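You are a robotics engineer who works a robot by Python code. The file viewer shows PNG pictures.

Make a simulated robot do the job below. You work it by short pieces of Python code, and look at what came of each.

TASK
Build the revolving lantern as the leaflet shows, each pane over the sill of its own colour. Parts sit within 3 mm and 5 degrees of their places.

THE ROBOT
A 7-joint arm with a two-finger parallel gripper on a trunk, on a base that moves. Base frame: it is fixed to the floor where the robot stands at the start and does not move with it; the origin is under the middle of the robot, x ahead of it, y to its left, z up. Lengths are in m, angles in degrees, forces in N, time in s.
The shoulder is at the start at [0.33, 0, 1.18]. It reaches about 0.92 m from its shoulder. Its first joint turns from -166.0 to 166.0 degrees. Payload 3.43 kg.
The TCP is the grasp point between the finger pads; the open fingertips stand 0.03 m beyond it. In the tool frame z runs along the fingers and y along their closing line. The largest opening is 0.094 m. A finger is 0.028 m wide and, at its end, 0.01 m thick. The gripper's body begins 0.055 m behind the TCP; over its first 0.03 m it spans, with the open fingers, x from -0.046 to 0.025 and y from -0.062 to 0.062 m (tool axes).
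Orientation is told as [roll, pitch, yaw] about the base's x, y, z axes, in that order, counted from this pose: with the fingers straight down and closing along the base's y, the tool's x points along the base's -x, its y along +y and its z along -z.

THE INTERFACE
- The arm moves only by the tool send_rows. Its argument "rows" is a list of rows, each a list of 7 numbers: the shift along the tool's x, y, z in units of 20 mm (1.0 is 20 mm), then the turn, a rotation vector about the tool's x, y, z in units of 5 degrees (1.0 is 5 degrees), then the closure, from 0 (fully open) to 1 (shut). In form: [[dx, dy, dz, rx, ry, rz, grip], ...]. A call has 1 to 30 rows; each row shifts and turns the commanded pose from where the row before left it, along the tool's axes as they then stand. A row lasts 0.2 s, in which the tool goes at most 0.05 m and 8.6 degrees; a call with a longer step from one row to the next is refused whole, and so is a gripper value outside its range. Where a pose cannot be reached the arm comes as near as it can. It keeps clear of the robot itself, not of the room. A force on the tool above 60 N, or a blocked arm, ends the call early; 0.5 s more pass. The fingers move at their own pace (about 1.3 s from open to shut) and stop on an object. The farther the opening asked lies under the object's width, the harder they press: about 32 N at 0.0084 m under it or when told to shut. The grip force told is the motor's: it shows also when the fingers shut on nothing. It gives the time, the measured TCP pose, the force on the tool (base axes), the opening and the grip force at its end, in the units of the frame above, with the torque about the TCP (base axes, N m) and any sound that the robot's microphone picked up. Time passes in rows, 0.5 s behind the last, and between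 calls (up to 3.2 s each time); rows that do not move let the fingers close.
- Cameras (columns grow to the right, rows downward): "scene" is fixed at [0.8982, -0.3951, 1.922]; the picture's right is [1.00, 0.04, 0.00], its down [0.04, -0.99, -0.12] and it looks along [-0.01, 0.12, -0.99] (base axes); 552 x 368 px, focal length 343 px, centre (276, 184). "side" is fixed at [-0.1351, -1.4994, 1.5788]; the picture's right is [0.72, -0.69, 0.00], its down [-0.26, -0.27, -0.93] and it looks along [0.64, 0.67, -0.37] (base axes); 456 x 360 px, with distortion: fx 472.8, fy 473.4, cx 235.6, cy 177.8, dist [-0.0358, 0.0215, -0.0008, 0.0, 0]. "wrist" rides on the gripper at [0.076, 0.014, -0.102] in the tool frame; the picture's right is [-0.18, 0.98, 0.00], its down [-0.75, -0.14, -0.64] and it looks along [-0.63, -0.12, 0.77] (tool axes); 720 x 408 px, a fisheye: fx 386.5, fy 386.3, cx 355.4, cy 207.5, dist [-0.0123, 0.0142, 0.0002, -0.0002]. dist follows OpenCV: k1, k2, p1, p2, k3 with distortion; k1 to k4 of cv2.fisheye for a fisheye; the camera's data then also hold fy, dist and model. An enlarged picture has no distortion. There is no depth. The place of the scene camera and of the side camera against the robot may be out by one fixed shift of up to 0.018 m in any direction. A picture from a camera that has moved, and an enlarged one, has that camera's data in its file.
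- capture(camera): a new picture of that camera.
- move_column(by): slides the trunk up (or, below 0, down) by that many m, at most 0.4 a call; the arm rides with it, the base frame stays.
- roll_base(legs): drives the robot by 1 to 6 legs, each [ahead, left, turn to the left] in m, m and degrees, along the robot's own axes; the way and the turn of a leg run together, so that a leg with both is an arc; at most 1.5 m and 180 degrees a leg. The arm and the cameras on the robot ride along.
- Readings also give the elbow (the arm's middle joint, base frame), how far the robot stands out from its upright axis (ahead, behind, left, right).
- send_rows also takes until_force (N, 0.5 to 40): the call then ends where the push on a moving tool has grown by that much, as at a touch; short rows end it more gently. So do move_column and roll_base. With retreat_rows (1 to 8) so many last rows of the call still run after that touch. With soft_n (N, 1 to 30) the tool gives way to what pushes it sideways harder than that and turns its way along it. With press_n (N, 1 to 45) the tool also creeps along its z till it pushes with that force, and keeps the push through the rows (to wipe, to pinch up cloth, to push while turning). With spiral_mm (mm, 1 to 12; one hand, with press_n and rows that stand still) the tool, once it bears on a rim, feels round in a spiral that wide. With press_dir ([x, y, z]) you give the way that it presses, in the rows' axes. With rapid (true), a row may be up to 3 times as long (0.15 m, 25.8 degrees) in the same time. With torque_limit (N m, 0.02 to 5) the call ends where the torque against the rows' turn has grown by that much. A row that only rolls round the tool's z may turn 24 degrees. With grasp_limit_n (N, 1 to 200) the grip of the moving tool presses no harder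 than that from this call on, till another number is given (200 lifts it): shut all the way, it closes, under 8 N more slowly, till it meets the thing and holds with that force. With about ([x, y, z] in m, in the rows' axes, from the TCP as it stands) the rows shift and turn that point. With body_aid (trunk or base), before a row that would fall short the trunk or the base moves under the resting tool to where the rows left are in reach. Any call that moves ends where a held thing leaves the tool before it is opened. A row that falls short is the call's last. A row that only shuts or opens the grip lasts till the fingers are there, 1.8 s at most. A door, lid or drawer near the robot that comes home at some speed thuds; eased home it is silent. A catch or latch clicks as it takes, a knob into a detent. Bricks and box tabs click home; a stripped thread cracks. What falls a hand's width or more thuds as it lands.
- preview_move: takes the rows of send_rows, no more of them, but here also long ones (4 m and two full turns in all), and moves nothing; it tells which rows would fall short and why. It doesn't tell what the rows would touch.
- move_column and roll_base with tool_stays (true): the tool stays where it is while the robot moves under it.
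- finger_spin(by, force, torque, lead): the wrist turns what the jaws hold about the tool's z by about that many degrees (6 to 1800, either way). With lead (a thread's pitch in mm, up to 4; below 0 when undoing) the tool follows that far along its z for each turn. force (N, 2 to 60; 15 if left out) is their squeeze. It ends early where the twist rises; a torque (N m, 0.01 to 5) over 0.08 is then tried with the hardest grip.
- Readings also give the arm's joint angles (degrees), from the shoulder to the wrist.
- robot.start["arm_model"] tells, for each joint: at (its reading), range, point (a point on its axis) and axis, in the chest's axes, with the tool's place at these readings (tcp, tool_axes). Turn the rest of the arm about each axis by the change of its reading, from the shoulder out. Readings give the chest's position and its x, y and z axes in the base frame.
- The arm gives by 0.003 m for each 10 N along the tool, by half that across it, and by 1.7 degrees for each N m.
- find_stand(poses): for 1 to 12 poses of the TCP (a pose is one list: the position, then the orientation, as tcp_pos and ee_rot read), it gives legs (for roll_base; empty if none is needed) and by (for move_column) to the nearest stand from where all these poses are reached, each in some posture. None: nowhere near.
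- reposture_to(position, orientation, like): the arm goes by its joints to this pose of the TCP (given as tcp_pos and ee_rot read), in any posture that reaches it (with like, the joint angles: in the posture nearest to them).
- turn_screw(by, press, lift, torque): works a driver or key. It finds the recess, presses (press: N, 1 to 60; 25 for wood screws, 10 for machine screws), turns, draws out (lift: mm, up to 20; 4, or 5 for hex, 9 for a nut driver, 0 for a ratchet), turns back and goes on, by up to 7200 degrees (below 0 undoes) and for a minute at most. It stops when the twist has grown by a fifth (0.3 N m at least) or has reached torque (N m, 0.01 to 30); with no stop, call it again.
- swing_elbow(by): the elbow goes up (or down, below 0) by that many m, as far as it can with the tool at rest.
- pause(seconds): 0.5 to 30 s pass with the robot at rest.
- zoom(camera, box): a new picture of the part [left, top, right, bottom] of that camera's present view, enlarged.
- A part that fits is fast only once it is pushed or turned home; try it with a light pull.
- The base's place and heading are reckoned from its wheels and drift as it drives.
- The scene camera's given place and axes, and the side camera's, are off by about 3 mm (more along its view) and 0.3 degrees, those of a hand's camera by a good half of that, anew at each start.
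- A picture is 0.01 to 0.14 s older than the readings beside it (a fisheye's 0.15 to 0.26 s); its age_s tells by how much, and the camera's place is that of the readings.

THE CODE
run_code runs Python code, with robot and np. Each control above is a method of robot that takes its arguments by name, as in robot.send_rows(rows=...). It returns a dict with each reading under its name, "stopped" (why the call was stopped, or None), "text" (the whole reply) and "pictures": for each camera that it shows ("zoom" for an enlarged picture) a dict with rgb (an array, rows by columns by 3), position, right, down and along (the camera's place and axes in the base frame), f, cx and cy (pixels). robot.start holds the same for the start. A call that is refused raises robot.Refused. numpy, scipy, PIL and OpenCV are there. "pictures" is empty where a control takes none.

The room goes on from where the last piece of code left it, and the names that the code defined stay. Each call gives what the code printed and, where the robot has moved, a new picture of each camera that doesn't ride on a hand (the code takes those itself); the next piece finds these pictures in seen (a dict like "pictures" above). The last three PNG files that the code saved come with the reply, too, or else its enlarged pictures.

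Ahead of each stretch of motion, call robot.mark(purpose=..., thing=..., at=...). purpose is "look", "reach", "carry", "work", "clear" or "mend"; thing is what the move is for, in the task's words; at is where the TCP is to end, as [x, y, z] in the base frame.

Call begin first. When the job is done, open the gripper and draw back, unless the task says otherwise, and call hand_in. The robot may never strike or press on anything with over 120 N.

Request:
begin()

```text
The code runs in /workdir/runs/start0.
clock: 0.0
tcp_pos: [0.6402, 0.1398, 1.1455]
ee_rot: [0.1, -0.1, 0.0]
contact_force: [0.2, 0.3, 0.0]
moment: [0.03, 0.01, 0.0]
grip_width: 0.0941
grip_force: 0.1
joint angles: [31.3, 93.9, -63.9, 116.4, -74.0, 111.2, -91.0]
elbow: [0.664, -0.1626, 1.2205]
trunk travel left (down, up): [-0.375, 0.235]
robot x, y, heading: [0.0, -0.0005, -0.0]
stands out: [0.764, 0.45, 0.29, 0.29]
chest position: [0.3311, -0.0001, 1.1789]
chest axes: [[1.0, 0.0, -0.0002], [0.0, 1.0, 0.0], [0.0002, 0.0, 1.0]]
at 0 s; pictures: scene, side
```

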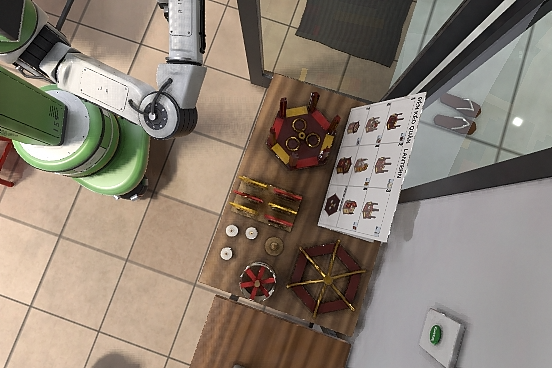

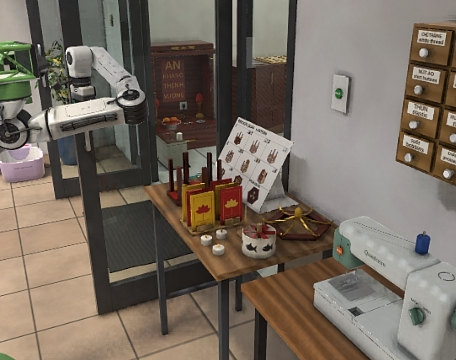

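```python
from PIL import Image
import cv2, json
def save(p,name): Image.fromarray(p['rgb']).save(name)
r=robot.zoom(camera='scene',box=[310,85,430,250]); save(r['pictures']['zoom'],'a.png'); print(r['text'], r['pictures']['zoom']['rgb'].shape)
r=robot.zoom(camera='side',box=[210,110,300,215]); save(r['pictures']['zoom'],'b.png')
r=robot.zoom(camera='scene',box=[200,70,380,330]); save(r['pictures']['zoom'],'c.png')
print({k:v for k,v in robot.start.items() if k not in('pictures',)})
```

```text
2.23 times; it has an f, cx and cy of its own (368, 552, 3)
{'stopped': None, 'text': 'clock: 0.0\ntcp_pos: [0.6402, 0.1398, 1.1455]\nee_rot: [0.1, -0.1, 0.0]\ncontact_force: [0.2, 0.3, 0.0]\nmoment: [0.03, 0.01, 0.0]\ngrip_width: 0.0941\ngrip_force: 0.1\njoint angles: [31.3, 93.9, -63.9, 116.4, -74.0, 111.2, -91.0]\nelbow: [0.664, -0.1626, 1.2205]\ntrunk travel left (down, up): [-0.375, 0.235]\nrobot x, y, heading: [0.0, -0.0005, -0.0]\nstands out: [0.764, 0.45, 0.29, 0.29]\nchest position: [0.3311, -0.0001, 1.1789]\nchest axes: [[1.0, 0.0, -0.0002], [0.0, 1.0, 0.0], [0.0002, 0.0, 1.0]]', 'clock': 0.0, 'tcp_pos': [0.6402, 0.1398, 1.1455], 'ee_rot': [0.1, -0.1, 0.0], 'contact_force': [0.2, 0.3, 0.0], 'moment': [0.03, 0.01, 0.0], 'grip_width': 0.0941, 'grip_force': 0.1, 'joint angles': [31.3, 93.9, -63.9, 116.4, -74.0, 111.2, -91.0], 'elbow': [0.664, -0.1626, 1.2205], 'trunk travel left (down, up)': [-0.375, 0.235], 'robot x, y, heading': [0.0, -0.0005, -0.0], 'stands out': [0.764, 0.45, 0.29, 0.29], 'chest position': [0.3311, -0.0001, 1.1789], 'chest axes': [[1.0, 0.0, -0.0002], [0.0, 1.0, 0.0], [0.0002, 0.0, 1.0]], 'arm_model': {'at': [31.28, 93.95, -63.92, 116.36, -74.03, 111.22, -91.02], 'range': [[-164.0, 164.0], [-66.0, 124.0], [-147.0, 147.0], [2.0, 147.0], [-164.0, 164.0],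 [-115.0, 115.0], [-172.0, 172.0]], 'point': [[-0.0003, 0.0, 0.1003], [-0.0002, 0.0, 0.0003], [0.0946, -0.0577, 0.008], [0.3326, -0.1628, 0.0423], [0.3703, -0.0691, 0.0901], [0.3093, 0.1405, 0.1712], [0.3093, 0.1406, 0.1012]], 'axis': [[0.0002, 0.0, -1.0], [-0.5193, -0.8546, -0.0001], [0.8526, -0.518, 0.069], [-0.2813, -0.3437, 0.896], [0.0161, 0.9319, 0.3625], [-0.9998, 0.0174, -0.0003], [0.0003, 0.0005, -1.0]], 'slides': [False, False, False, False, False, False, False], 'tcp': [0.3093, 0.1406, -0.0338], 'tool_axes': [[-1.0, -0.0005, -0.0003], [-0.0005, 1.0, 0.0005], [0.0003, 0.0005, -1.0]]}}
at 0 s; pictures: a.png, b.png, c.png
```

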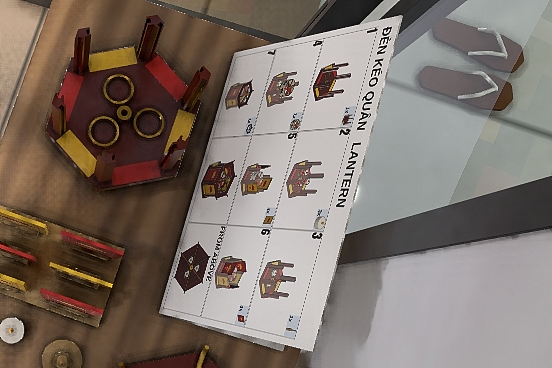

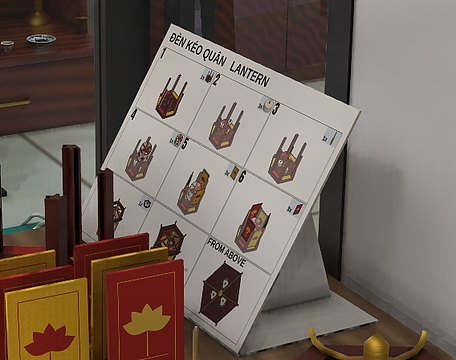

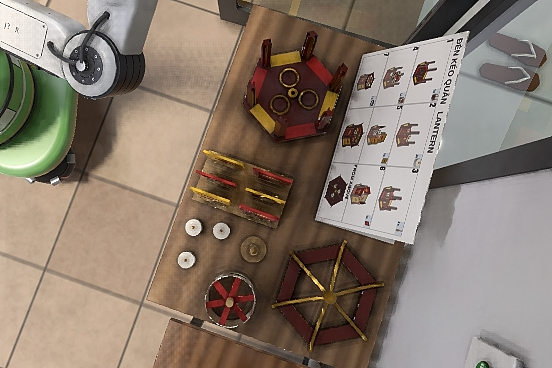

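```python
def Z(cam,box):
    return robot.zoom(camera=cam,box=box)['pictures']['zoom']
def up(a,k): return cv2.resize(a,None,fx=k,fy=k,interpolation=cv2.INTER_CUBIC)
# mosaic at 6x
def mosaic(cam,x0,y0,x1,y1,k=6):
    W,H={'scene':(552,368),'side':(456,360)}[cam]
    w,h=W/k,H/k
    nx=int(np.ceil((x1-x0)/w)); ny=int(np.ceil((y1-y0)/h))
    rows=[]
    for j in range(ny):
        rows.append(np.hstack([Z(cam,[x0+i*w,y0+j*h,x0+(i+1)*w,y0+(j+1)*h])['rgb'] for i in range(nx)]))
    return np.vstack(rows)
m=mosaic('scene',325,88,417,245)
m=np.rot90(m,1); Image.fromarray(up(m,1.5)).save('a.png')
m=mosaic('side',218,112,294,215)
Image.fromarray(up(m,1.6)).save('b.png')
p=Z('scene',[325,88,417,149.33]); print({k:v for k,v in p.items() if k!='rgb'})
print({k:v for k,v in robot.start['pictures']['scene'].items() if k!='rgb'})
print({k:v for k,v in robot.start['pictures']['side'].items() if k!='rgb'})
```

```text
{'position': array([ 0.8982, -0.3951,  1.922 ]), 'right': array([0.999 , 0.0445, 0.    ]), 'down': array([ 0.0442, -0.9918, -0.1203]), 'along': array([-0.0054,  0.1202, -0.9927]), 'f': 2056.8, 'cx': -294.0, 'cy': 576.1, 'age_s': 0.035}
{'position': array([ 0.8982, -0.3951,  1.922 ]), 'right': array([0.999 , 0.0445, 0.    ]), 'down': array([ 0.0442, -0.9918, -0.1203]), 'along': array([-0.0054,  0.1202, -0.9927]), 'f': 342.8, 'cx': 276.0, 'cy': 184.0, 'age_s': 0.035}
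{'position': array([-0.1351, -1.4994,  1.5788]), 'right': array([ 0.7244, -0.6894,  0.    ]), 'down': array([-0.257 , -0.2701, -0.9279]), 'along': array([ 0.6397,  0.6722, -0.3728]), 'f': 472.8, 'cx': 235.6, 'cy': 177.8, 'fy': 473.4, 'dist': array([-0.0358,  0.0215, -0.0008,  0.    ,  0.    ]), 'model': 'radial', 'age_s': 0.04}
at 0 s; pictures: a.png, b.png
```

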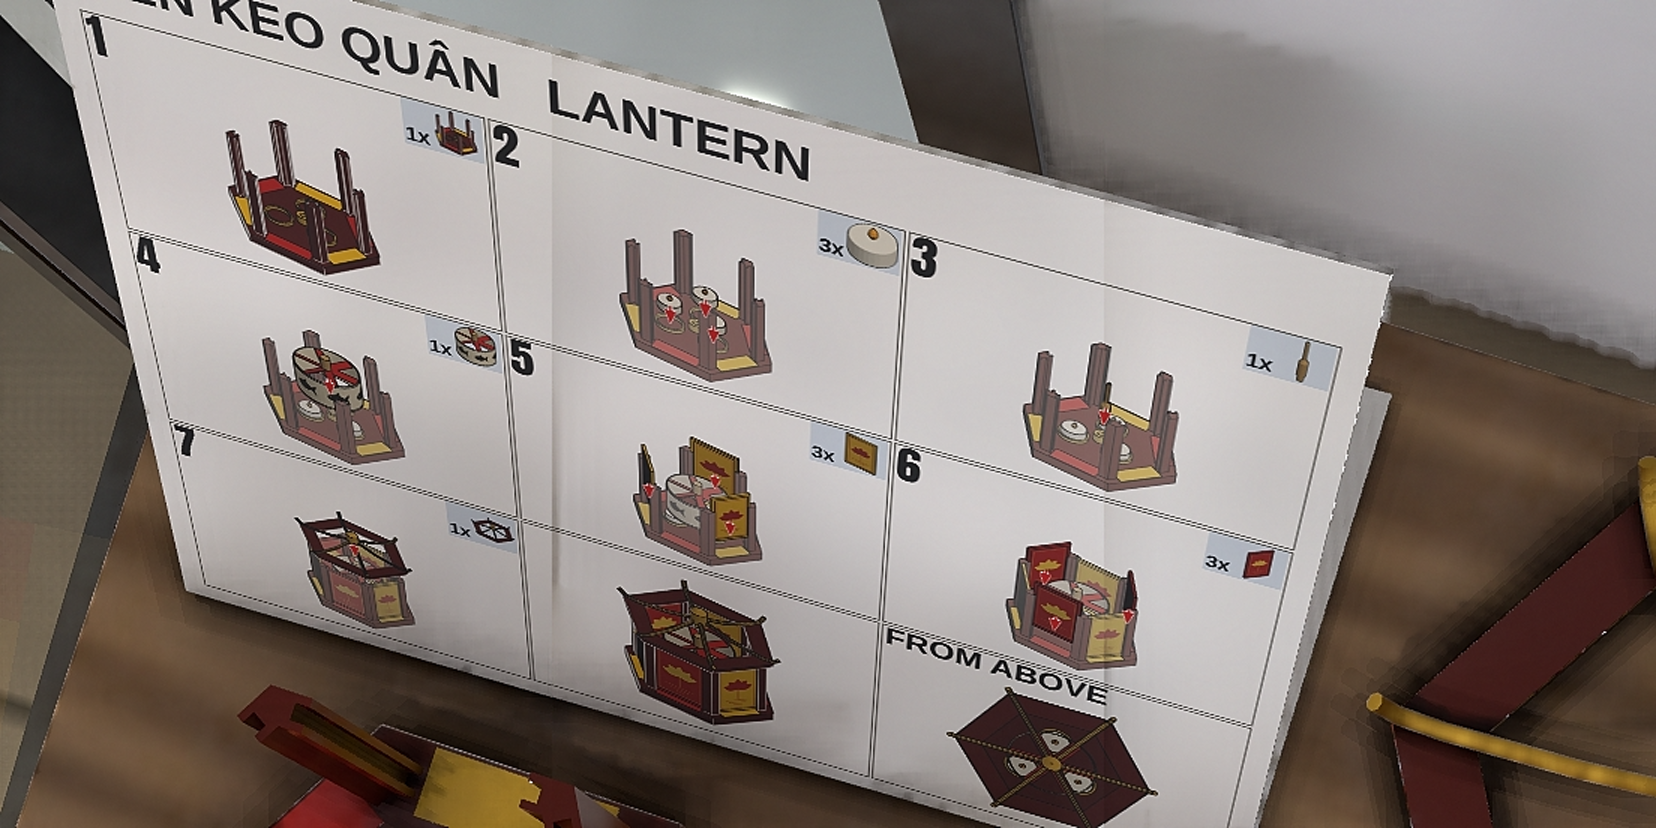

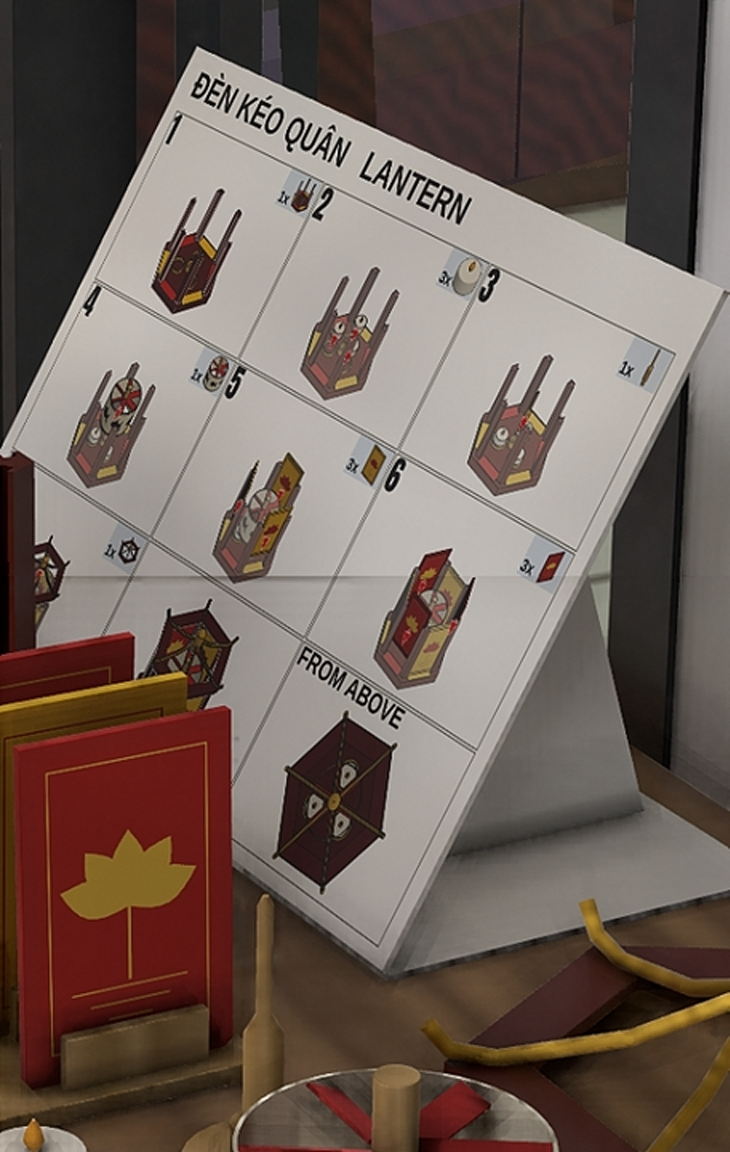

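```python
m=mosaic('scene',200,85,384,330)
print(m.shape)
Image.fromarray(m).save('scene6.png')
m2=mosaic('side',140,140,368,320)
Image.fromarray(m2).save('side6.png'); print(m2.shape)
SC6=m; SD6=m2
```

```text
(1472, 1104, 3)
(1080, 1368, 3)
at 0 s; pictures: scene6.png, side6.png
```

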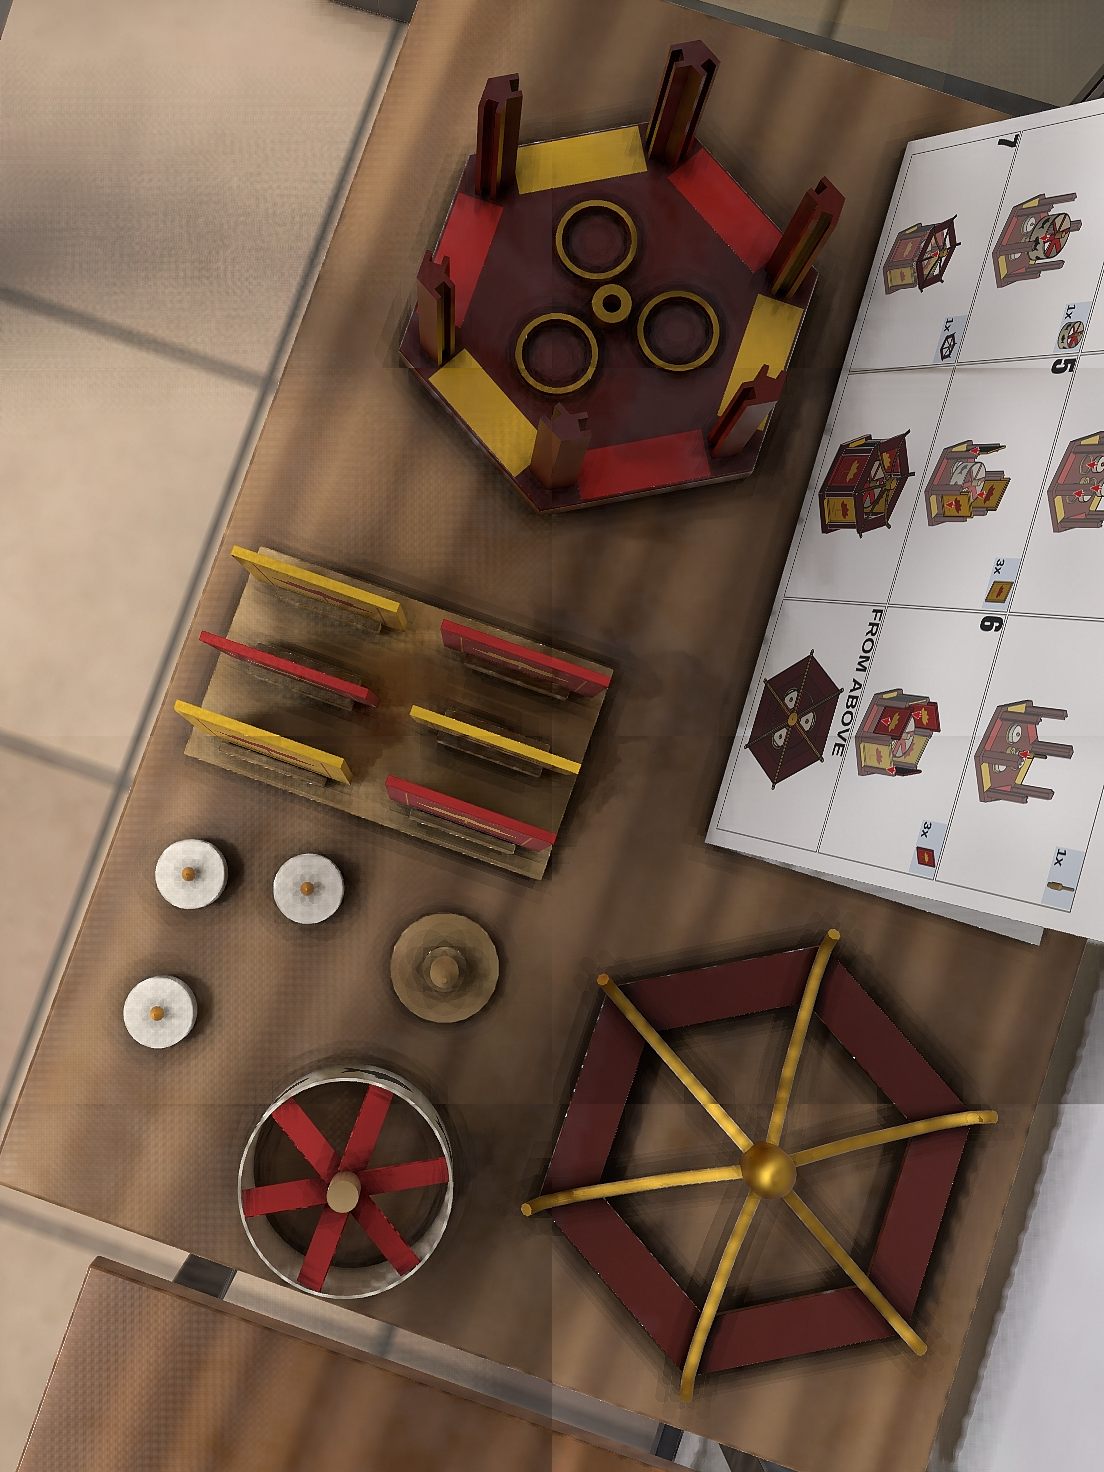

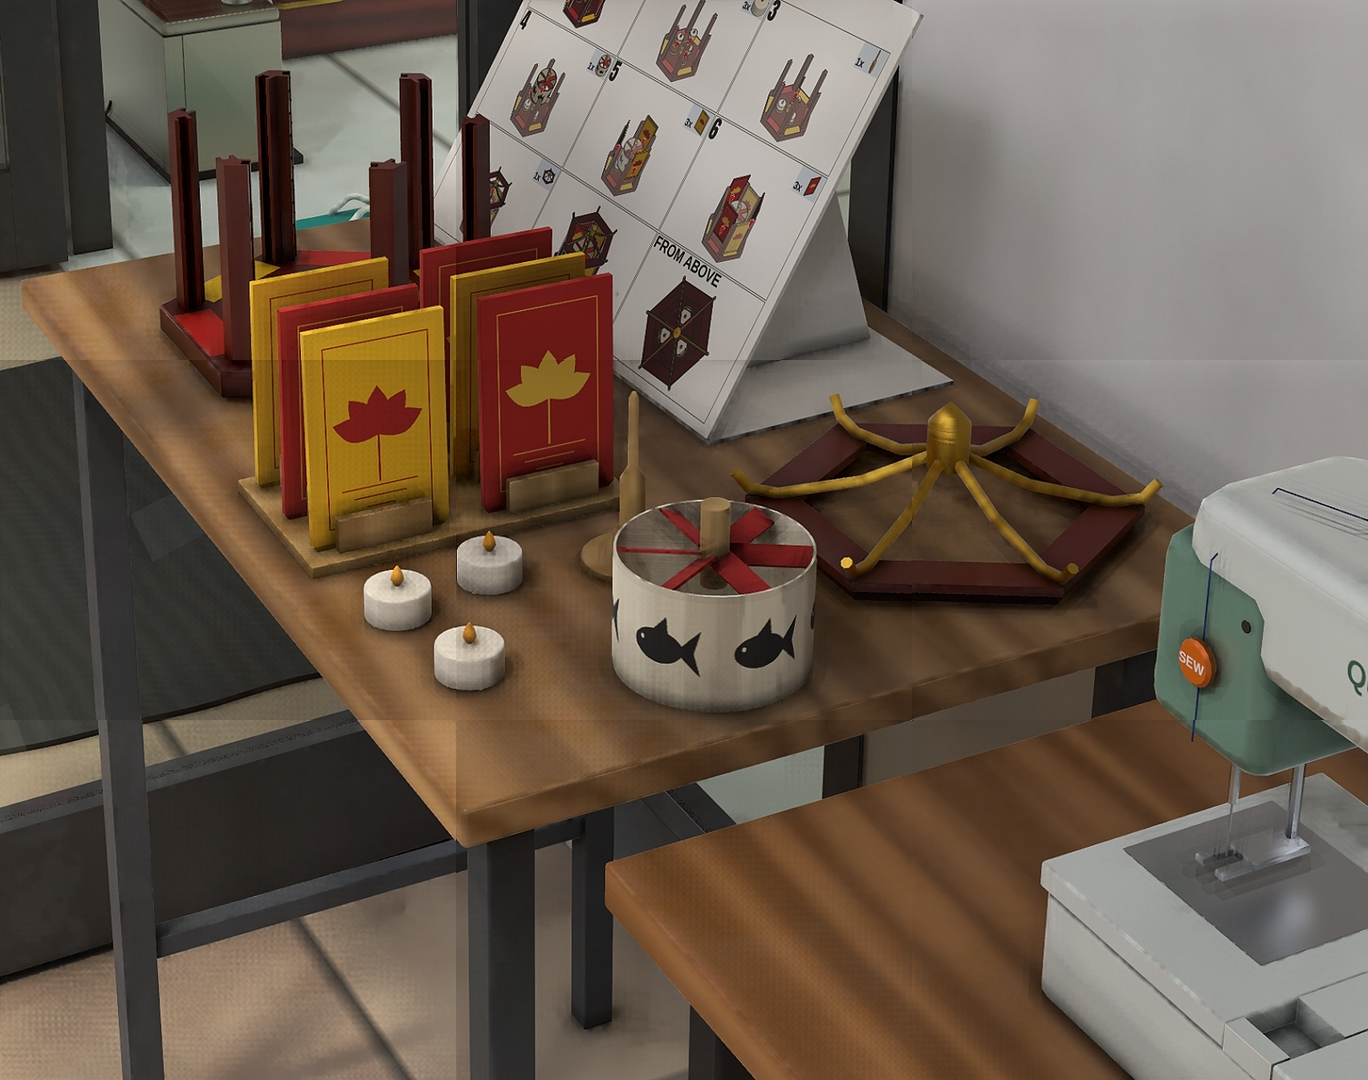

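```python
for b in ([140,140,216,200],[216,140,292,200],[216,200,292,260],[292,200,368,260]):
    p=Z('side',b); print({k:v for k,v in p.items() if k in('f','cx','cy','along','position','fy')})
S0=robot.start['pictures']['scene']; D0=robot.start['pictures']['side']
def cam(p,**kw):
    d={k:(np.array(v) if k in('position','right','down','along') else v) for k,v in p.items() if k!='rgb'}; d.update(kw); return d
CS=cam(S0,f=2056.8,cx=456.,cy=594.)
def ray(c,u,v):
    x=(u-c['cx'])/c['f']; y=(v-c['cy'])/c.get('fy',c['f'])
    if c.get('model')=='fisheye':
        q=cv2.fisheye.undistortPoints(np.array([[[x,y]]],float),np.eye(3),np.array(c['dist'],float)[:4].reshape(4,1))[0,0]; x,y=q
    elif c.get('model')=='radial':
        q=cv2.undistortPoints(np.array([[[x,y]]],float),np.eye(3),np.array(c['dist'],float))[0,0]; x,y=q
    d=c['right']*x+c['down']*y+c['along']; return np.array(c['position']),d/np.linalg.norm(d)
def onz(c,u,v,z):
    o,d=ray(c,u,v); return o+d*(z-o[2])/d[2]
def tri(*rs):
    A=np.zeros((3,3));b=np.zeros(3)
    for o,d in rs:
        M=np.eye(3)-np.outer(d,d);A+=M;b+=M@o
    P=np.linalg.solve(A,b); return P,[np.linalg.norm(np.cross(P-o,d)) for o,d in rs]
def proj(c,P):
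    P=np.atleast_2d(P)-c['position']
    q=np.stack([P@c['right'],P@c['down'],P@c['along']],1)
    if c.get('model')=='fisheye':
        r=np.hypot(q[:,0],q[:,1]); th=np.arctan2(r,q[:,2]); k=c['dist']
        td=th*(1+k[0]*th**2+k[1]*th**4+k[2]*th**6+k[3]*th**8); x=q[:,0]/r*td;y=q[:,1]/r*td
    else:
        x=q[:,0]/q[:,2];y=q[:,1]/q[:,2]
        if c.get('model')=='radial':
            k=c['dist'];r2=x*x+y*y;s=1+k[0]*r2+k[1]*r2*r2; x,y=x*s+2*k[2]*x*y+k[3]*(r2+2*x*x),y*s+k[2]*(r2+2*y*y)+2*k[3]*x*y
    return np.stack([c['cx']+c['f']*x,c['cy']+c.get('fy',c['f'])*y],1)
np.set_printoptions(precision=4,suppress=True,linewidth=150)
w=robot.capture(camera='wrist')['pictures']['wrist']; save(w,'w.png'); print(cam(w))
```

```text
{'position': array([-0.1351, -1.4994,  1.5788]), 'along': array([ 0.6397,  0.6722, -0.3728]), 'f': 2831.6, 'cx': 573.4, 'cy': 226.3}
{'position': array([-0.1351, -1.4994,  1.5788]), 'along': array([ 0.6397,  0.6722, -0.3728]), 'f': 2834.2, 'cx': 117.4, 'cy': 226.4}
{'position': array([-0.1351, -1.4994,  1.5788]), 'along': array([ 0.6397,  0.6722, -0.3728]), 'f': 2830.2, 'cx': 117.4, 'cy': -132.6}
{'position': array([-0.1351, -1.4994,  1.5788]), 'along': array([ 0.6397,  0.6722, -0.3728]), 'f': 2819.1, 'cx': -336.7, 'cy': -132.4}
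{'position': array([0.564 , 0.1538, 1.2463]), 'right': array([0.1832, 0.9831, 0.0009]), 'down': array([ 0.7538, -0.141 ,  0.6418]), 'along': array([ 0.631 , -0.1169, -0.7669]), 'f': 386.5, 'cx': 355.4, 'cy': 207.5, 'fy': 386.3, 'dist': array([-0.0123,  0.0142,  0.0002, -0.0002]), 'model': 'fisheye', 'age_s': 0.183}
at 0 s; pictures: w.png
```

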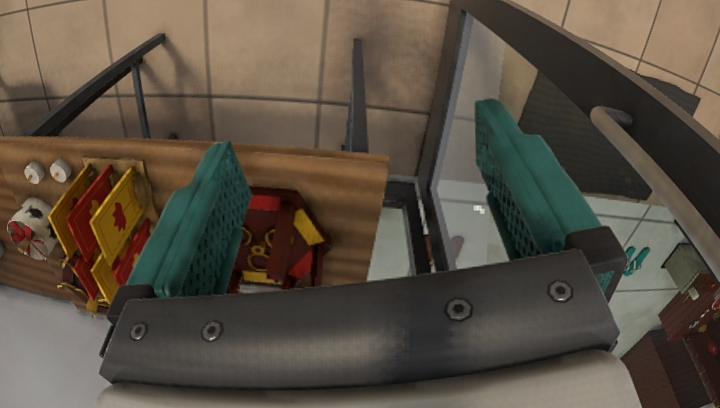

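```python
SDT={}
for j in range(3):
    for i in range(3):
        SDT[i,j]=cam(Z('side',[140+76*i,140+60*j,216+76*i,200+60*j]))
def rs(u,v): return ray(CS,u,v)
def rd(u,v):
    i,j=int(u//456),int(v//360); return ray(SDT[i,j],u-456*i,v-360*j)
pts={'flameA':((188,874),(397,567)),'flameB':((307,888),(489,532)),'flameC':((156,1013),(469,624)),
'spindle tip':((444,972),(633,391)),'drum knob':((343,1193),(715,503)),'roof top':((768,1172),(950,403)),
'tab corner':((-8,1180),(463,815)),
'rooftip1':((527,1210),(846,563)),'rooftip2':((603,980),(737,473)),'rooftip3':((833,934),(835,396)),'rooftip4':((995,1117),(1033,401)),'rooftip5':((923,1352),(1157,483)),'rooftip6':((686,1397),(1072,567)),
'Y3 TL':((177,706),(301,332)),'Y3 TR':((345,764),(442,307)),'R3 TL':((388,781),(478,297)),'R3 TR':((556,840),(611,274)),
'Y1 TL':((234,552),(250,281)),'Y1 TR':((399,608),(387,259)),'R1 TL':((443,625),(420,250)),'R1 TR':((610,682),(550,229)),
'R2 TL':((201,636),(279,309)),'R2 TR':((369,694),(416,286)),'Y2 TL':((412,711),(451,274)),'Y2 TR':((579,769),(584,254)),
'post1':((500,90),(182,112)),'post2':((692,55),(273,73)),'post3':((826,195),(416,76)),'post4':((762,388),(475,118)),'post5':((562,420),(388,163)),'post6':((434,272),(233,160)),
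'rack c':((185,754),(314,571)),
}
for k,(a,b) in pts.items():
    P,e=tri(rs(*a),rd(*b)); print(k,P,np.round(e,4))
```

```text
flameA [ 0.7564 -0.4184  0.8125] [0.0009 0.0009]
flameB [ 0.8207 -0.4232  0.813 ] [0.0013 0.0013]
flameC [ 0.744  -0.4923  0.8119] [0.0012 0.0012]
spindle tip [ 0.897  -0.4604  0.8898] [0.0027 0.0027]
drum knob [ 0.8512 -0.5705  0.8759] [0.0018 0.0018]
roof top [ 1.0651 -0.555   0.8588] [0.0037 0.0037]
tab corner [ 0.6552 -0.5875  0.7773] [0.0003 0.0003]
rooftip1 [ 0.9448 -0.5854  0.8102] [0.0012 0.0012]
rooftip2 [ 0.9812 -0.4654  0.8099] [0.0022 0.0022]
rooftip3 [ 1.1028 -0.4357  0.811 ] [0.0023 0.0023]
rooftip4 [ 1.1898 -0.5267  0.81  ] [0.0011 0.0011]
rooftip5 [ 1.1537 -0.648   0.8095] [0.0007 0.0007]
rooftip6 [ 1.0315 -0.6766  0.8101] [0.0016 0.0016]
Y3 TL [ 0.7604 -0.3353  0.9277] [0.0001 0.0001]
Y3 TR [ 0.8435 -0.36    0.926 ] [0.0007 0.0007]
R3 TL [ 0.8647 -0.3674  0.9284] [0.0008 0.0008]
R3 TR [ 0.9471 -0.3924  0.9264] [0.0014 0.0014]
Y1 TL [ 0.7835 -0.2589  0.9287] [0.0003 0.0003]
Y1 TR [ 0.8661 -0.2834  0.9265] [0.001 0.001]
R1 TL [ 0.8873 -0.2904  0.9284] [0.0002 0.0002]
R1 TR [ 0.9703 -0.3151  0.9263] [0.0013 0.0013]
R2 TL [ 0.7706 -0.3013  0.9282] [0.0007 0.0007]
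R2 TR [ 0.8533 -0.3256  0.9257] [0.0007 0.0007]
Y2 TL [ 0.8745 -0.333   0.9294] [0.0005 0.0005]
Y2 TR [ 0.9572 -0.3582  0.9262] [0.0018 0.0018]
post1 [ 0.9042 -0.0264  0.9448] [0.0011 0.0011]
post2 [ 0.9983 -0.0042  0.9447] [0.0011 0.0011]
post3 [ 1.0675 -0.0733  0.9433] [0.0027 0.0027]
post4 [ 1.0375 -0.1707  0.9449] [0.0013 0.0013]
post5 [ 0.9425 -0.1915  0.9435] [0.0028 0.0028]
post6 [ 0.8759 -0.1195  0.9431] [0.0012 0.0012]
rack c [ 0.7477 -0.3537  0.7875] [0.001 0.001]
at 0 s; pictures: 039_zoom.png, 040_zoom.png, 041_zoom.png
```

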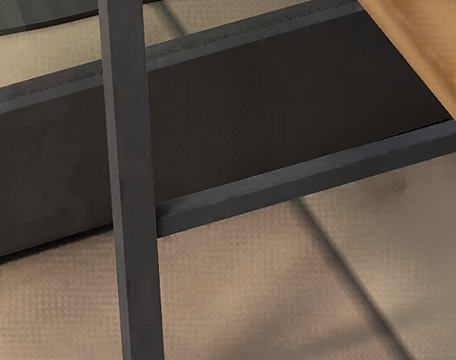

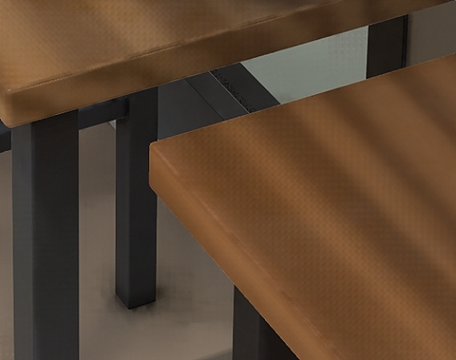

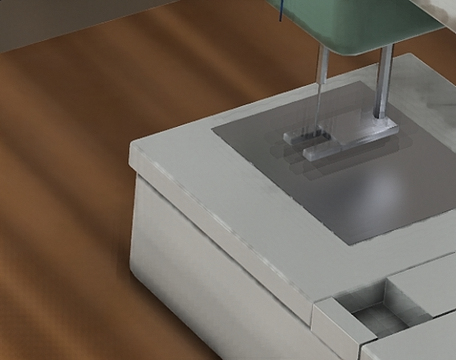

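```python
Image.fromarray(up(mosaic('side',0,30,152,170,k=6),1.2)).save('a.png')
Image.fromarray(mosaic('scene',0,0,368,245,k=3)).save('b.png')
Image.fromarray(mosaic('side',0,0,304,360,k=3)).save('c.png')
```

```text
at 0 s; pictures: a.png, b.png, c.png
```

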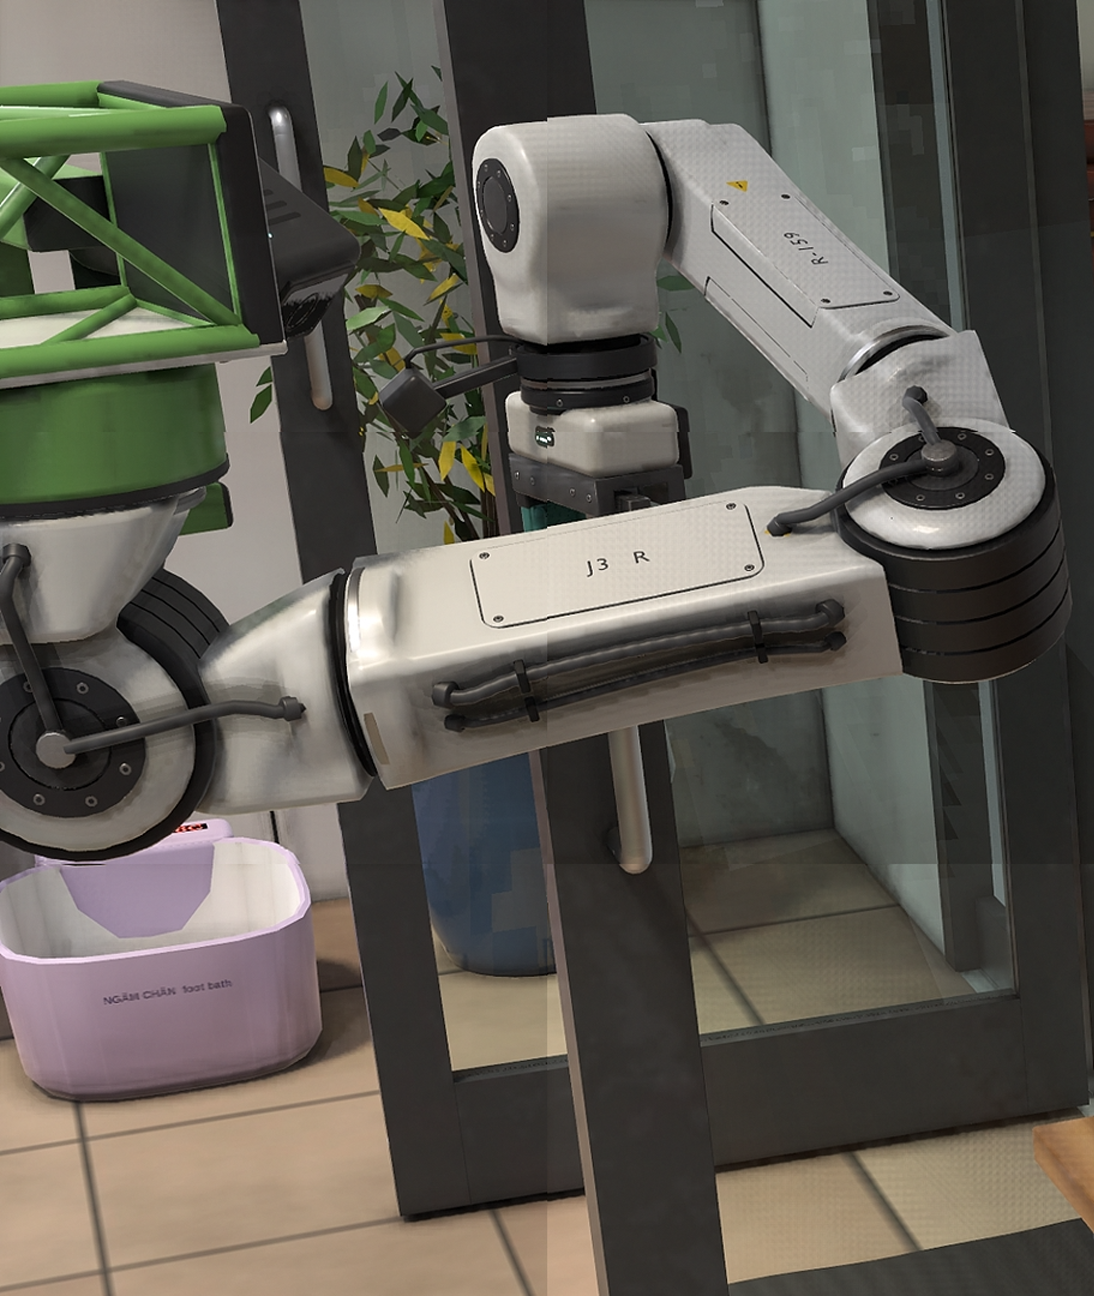

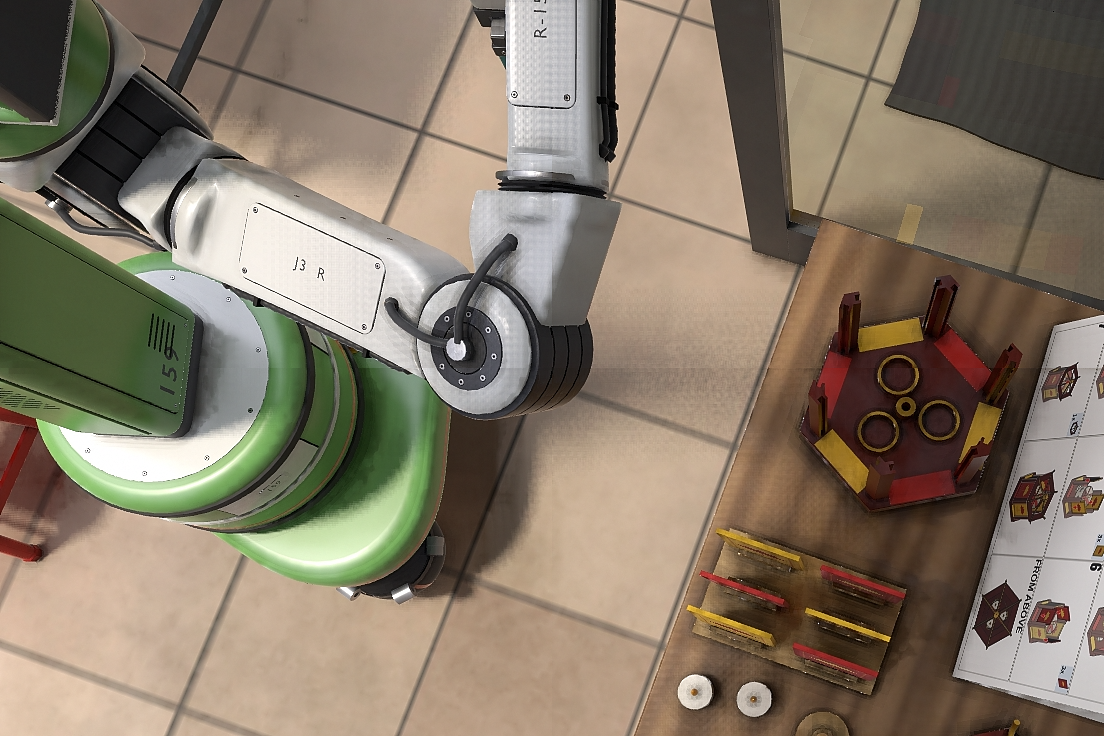

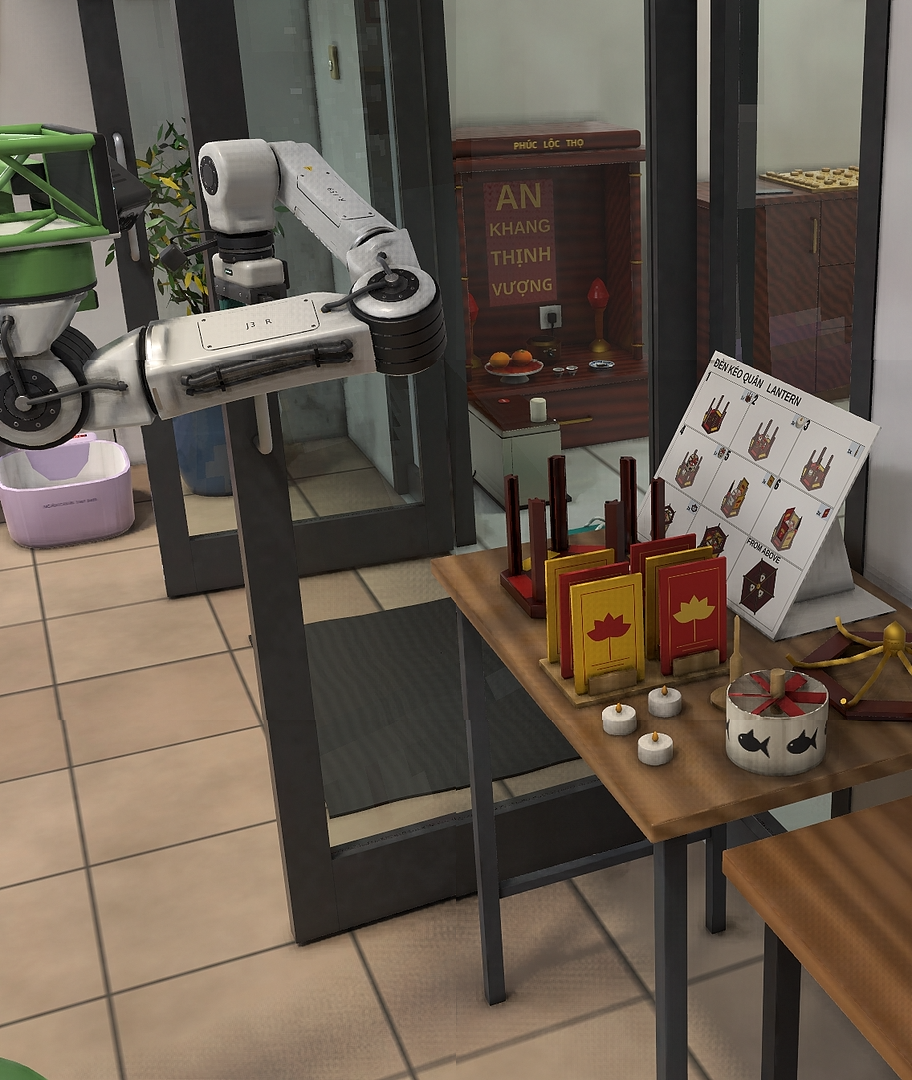

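```python
from scipy.spatial.transform import Rotation as Rot
print('door foot',onz(cam(S0),750/3,252/3,0),onz(cam(S0),1090/3,305/3,0.0), 'stool',onz(cam(S0),40/3,555/3,0))
print('table corner',onz(cam(S0),822/3,220/3,0.777))
print('leaflet BR',tri(rs(707,843),rd(710,440)))
print('leaflet TR',tri(ray(cam(S0),325+(828-272)/1.5/6*1,88+1390/9),rd(922,14)))
print('base corners',tri(rs(400,345),rd(222,372)), tri(rs(470,155),rd(161,306)))
print('socket',onz(CS,612,303,0.81),'rings',[onz(CS,*p,0.80) for p in [(596,240),(678,330),(556,353)]])
poses=[[0.756,-0.418,0.815,0,0,73],[0.744,-0.492,0.815,0,0,73],[0.97,-0.06,0.83,0,0,-76],[1.065,-0.555,0.85,0,0,-16],[1.065,-0.555,1.1,0,0,-16],[1.05,-0.12,1.12,0,0,73],[0.85,-0.57,0.88,0,0,-16]]
print(robot.find_stand(poses=poses))
```

```text
door foot [0.7094 0.4201 0.    ] [1.3738 0.3422 0.    ] stool [-0.5935 -0.2341  0.    ]
table corner [0.8676 0.1332 0.777 ]
leaflet BR (array([ 1.037 , -0.3902,  0.7862]), [np.float64(0.0019868619556764186), np.float64(0.0019868619556764624)])
leaflet TR (array([ 1.1815, -0.4267,  1.0443]), [np.float64(0.0024428872411901468), np.float64(0.0024428872411902066)])
base corners (array([ 0.856 , -0.1225,  0.802 ]), [np.float64(0.0016379458766540996), np.float64(0.0016379458766541534)]) (array([ 0.8894, -0.0112,  0.8031]), [np.float64(0.0006017736975143621), np.float64(0.0006017736975141575)])
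socket [ 0.9713 -0.0943  0.81  ] rings [array([ 0.9617, -0.0558,  0.8   ]), array([ 1.0093, -0.1054,  0.8   ]), array([ 0.9418, -0.1216,  0.8   ])]
{'stopped': None, 'text': 'legs: [[0.3, -0.225, 0.0]]\nby: 0.0', 'legs': [[0.3, -0.225, 0.0]], 'by': 0.0, 'pictures': {}}
at 0 s; pictures: scene, side
```

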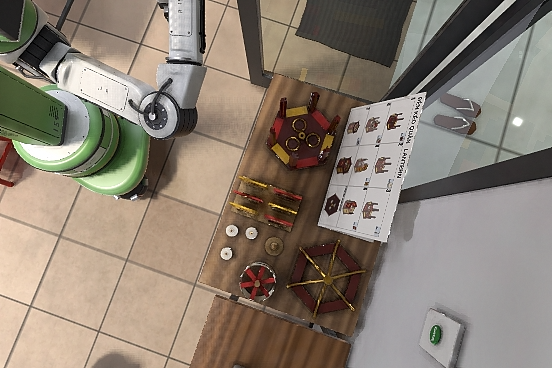

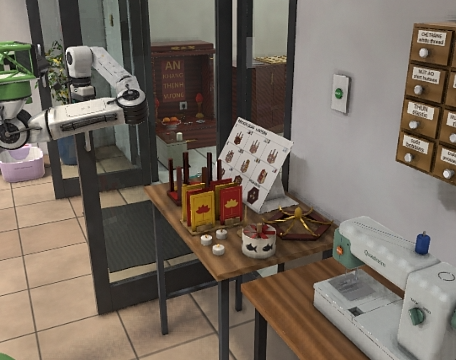

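```python
AM=robot.start['arm_model']
Q0=np.array(AM['at']);PT=np.array(AM['point']);AX=np.array(AM['axis']);AX/=np.linalg.norm(AX,axis=1)[:,None];RNG=np.array(AM['range'])
R_0=np.diag([-1.,1,-1])
def fk(q,chest=np.zeros(3),Rc=np.eye(3)):
    R=np.eye(3);t=np.zeros(3);pts=[]
    for i in range(7):
        pts.append(R@PT[i]+t)
        Ri=Rot.from_rotvec(AX[i]*np.radians(q[i]-Q0[i])).as_matrix()
        t=t+R@(PT[i]-Ri@PT[i]);R=R@Ri
    return Rc@(R@np.array(AM['tcp'])+t)+chest,Rc@R@np.array(AM['tool_axes']).T,np.array(pts)@Rc.T+chest
def Rr(rpy): return Rot.from_euler('xyz',rpy,degrees=True).as_matrix()@R_0
def rpy(R): return Rot.from_matrix(R@R_0).as_euler('xyz',degrees=True)
from scipy.optimize import least_squares
def ik(p,R,q0,chest,Rc=np.eye(3),w=1e-4):
    def f(q):
        a,b,_=fk(q,chest,Rc)
        return np.r_[a-p,0.2*Rot.from_matrix(b@R.T).as_rotvec(),w*(q-q0)*0.1]
    s=least_squares(f,np.clip(q0,RNG[:,0]+.1,RNG[:,1]-.1),bounds=(RNG[:,0],RNG[:,1]))
    return s.x,np.linalg.norm(f(s.x)[:6])
def follow(ps,q,chest,Rc=np.eye(3)):
    p0,R0,_=fk(q,chest,Rc); y0=rpy(R0)
    for P in ps:
        P=np.array(P,float);worst=0
        for s in np.linspace(0,1,7)[1:]:
            q,e=ik(p0+(P[:3]-p0)*s,Rr(y0+(P[3:]-y0)*s),q,chest,Rc);worst=max(worst,e)
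        p0=P[:3];y0=P[3:]
        print(P,np.round(q),round(worst,4),'elbow',fk(q,chest,Rc)[2][3].round(2))
    return q
seq=[[0.756,-0.418,1.0,0,0,73],[0.756,-0.418,.815,0,0,73],[0.756,-0.418,1.0,0,0,73],[0.96,-0.06,1.0,0,0,103],[0.96,-0.06,.83,0,0,103],[0.96,-0.06,1.0,0,0,103],[0.744,-0.492,1.0,0,0,-16],[0.744,-0.492,.815,0,0,-16],[0.85,-0.57,.88,0,0,-16],[1.065,-0.555,0.85,0,0,-16],[1.065,-0.555,1.1,0,0,-16],[1.05,-0.12,1.12,0,0,73],[0.8,-0.35,1.1,0,0,-16],[1.05,-0.12,1.12,0,0,-106]]
for ch in ([0.53,-0.25,1.18],[0.53,-0.25,1.28]):
    print(ch);follow(seq,Q0.copy(),np.array(ch))
```

```text
[0.53, -0.25, 1.18]
[ 0.756 -0.418  1.     0.     0.    73.   ] [  80.  124. -110.  147. -102.   61. -172.] 0.0898 elbow [ 0.62 -0.55  1.38]
[ 0.756 -0.418  0.815  0.     0.    73.   ] [  63.  115. -147.  134. -124.   34. -172.] 0.0771 elbow [ 0.71 -0.55  1.31]
[ 0.756 -0.418  1.     0.     0.    73.   ] [  80.  124. -110.  147. -102.   61. -172.] 0.0898 elbow [ 0.62 -0.55  1.38]
[  0.96  -0.06   1.     0.     0.   103.  ] [  18.  124. -117.  117.  -92.   52. -172.] 0.0951 elbow [ 0.84 -0.32  1.37]
[  0.96  -0.06   0.83   0.     0.   103.  ] [   1.  115. -147.  106.  -99.   29. -172.] 0.0886 elbow [ 0.88 -0.23  1.31]
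[  0.96  -0.06   1.     0.     0.   103.  ] [  18.  124. -117.  117.  -92.   52. -172.] 0.0951 elbow [ 0.84 -0.32  1.37]
[  0.744  -0.492   1.      0.      0.    -16.   ] [ 110.   85.  -82.  127.  -90.  100. -147.] 0.0513 elbow [ 0.44 -0.61  1.15]
[  0.744  -0.492   0.815   0.      0.    -16.   ] [ 113.   71. -105.  121. -114.   88. -153.] 0.0 elbow [ 0.43 -0.58  1.05]
[  0.85  -0.57   0.88   0.     0.   -16.  ] [  97.   76.  -92.   99. -104.   90. -162.] 0.0 elbow [ 0.52 -0.61  1.09]
[  1.065  -0.555   0.85    0.      0.    -16.   ] [  61.   76.  -86.   55. -104.   85. -170.] 0.0 elbow [ 0.74 -0.55  1.09]
[  1.065  -0.555   1.1     0.      0.    -16.   ] [  60.   96.  -77.   54.  -93.  104. -169.] 0.0 elbow [ 0.74 -0.55  1.23]
[ 1.05 -0.12  1.12  0.    0.   73.  ] [  29.   97.  -75.   91.  -90.  102. -172.] 0.0829 elbow [ 0.87 -0.4   1.24]
[  0.8   -0.35   1.1    0.     0.   -16.  ] [  77.   84.  -63.  129.  -77.  115. -111.] 0.0301 elbow [ 0.65 -0.6   1.16]
[   1.05   -0.12    1.12    0.      0.   -106.  ] [ 27.  99. -78.  77. -84. 103. -23.] 0.0 elbow [ 0.87 -0.39  1.25]
[0.53, -0.25, 1.28]
[ 0.756 -0.418  1.     0.     0.    73.   ] [  68.  124. -138.  141. -119.   38. -172.] 0.0467 elbow [ 0.67 -0.54  1.46]
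[ 0.756 -0.418  0.815  0.     0.    73.   ] [  66.   97. -147.  124. -134.   43. -172.] 0.0309 elbow [ 0.7  -0.58  1.29]
[ 0.756 -0.418  1.     0.     0.    73.   ] [  68.  124. -138.  141. -119.   38. -172.] 0.0467 elbow [ 0.67 -0.54  1.46]
[  0.96  -0.06   1.     0.     0.   103.  ] [   2.  124. -145.  112.  -95.   29. -172.] 0.0718 elbow [ 0.86 -0.24  1.46]
[  0.96  -0.06   0.83   0.     0.   103.  ] [   1.  100. -147.   96. -106.   31. -172.] 0.0664 elbow [ 0.9  -0.23  1.32]
[  0.96  -0.06   1.     0.     0.   103.  ] [   2.  124. -145.  112.  -95.   29. -172.] 0.0718 elbow [ 0.86 -0.24  1.46]
[  0.744  -0.492   1.      0.      0.    -16.   ] [ 100.  112. -120.  125.  -88.   54. -145.] 0.0387 elbow [ 0.5 -0.6  1.4]
[  0.744  -0.492   0.815   0.      0.    -16.   ] [  92.   89. -135.  110. -110.   48. -138.] 0.0 elbow [ 0.54 -0.62  1.25]
[  0.85  -0.57   0.88   0.     0.   -16.  ] [  86.   92. -125.   92.  -89.   55. -159.] 0.0 elbow [ 0.58 -0.62  1.27]
[  1.065  -0.555   0.85    0.      0.    -16.   ] [  57.   76. -107.   46.  -90.   68. -172.] 0.0051 elbow [ 0.76 -0.53  1.18]
[  1.065  -0.555   1.1     0.      0.    -16.   ] [  62.   97.  -98.   59.  -80.   87. -168.] 0.0 elbow [ 0.74 -0.56  1.32]
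[ 1.05 -0.12  1.12  0.    0.   73.  ] [  30.  102.  -95.   96.  -90.   82. -172.] 0.0749 elbow [ 0.86 -0.4   1.36]
[  0.8   -0.35   1.1    0.     0.   -16.  ] [  84.   90.  -85.  133.  -87.   93. -115.] 0.0276 elbow [ 0.6  -0.62  1.28]
[   1.05   -0.12    1.12    0.      0.   -106.  ] [ 29.  95. -89.  81. -85.  91. -22.] 0.0 elbow [ 0.87 -0.4   1.31]
at 0 s; pictures: none, as the robot has not moved
```

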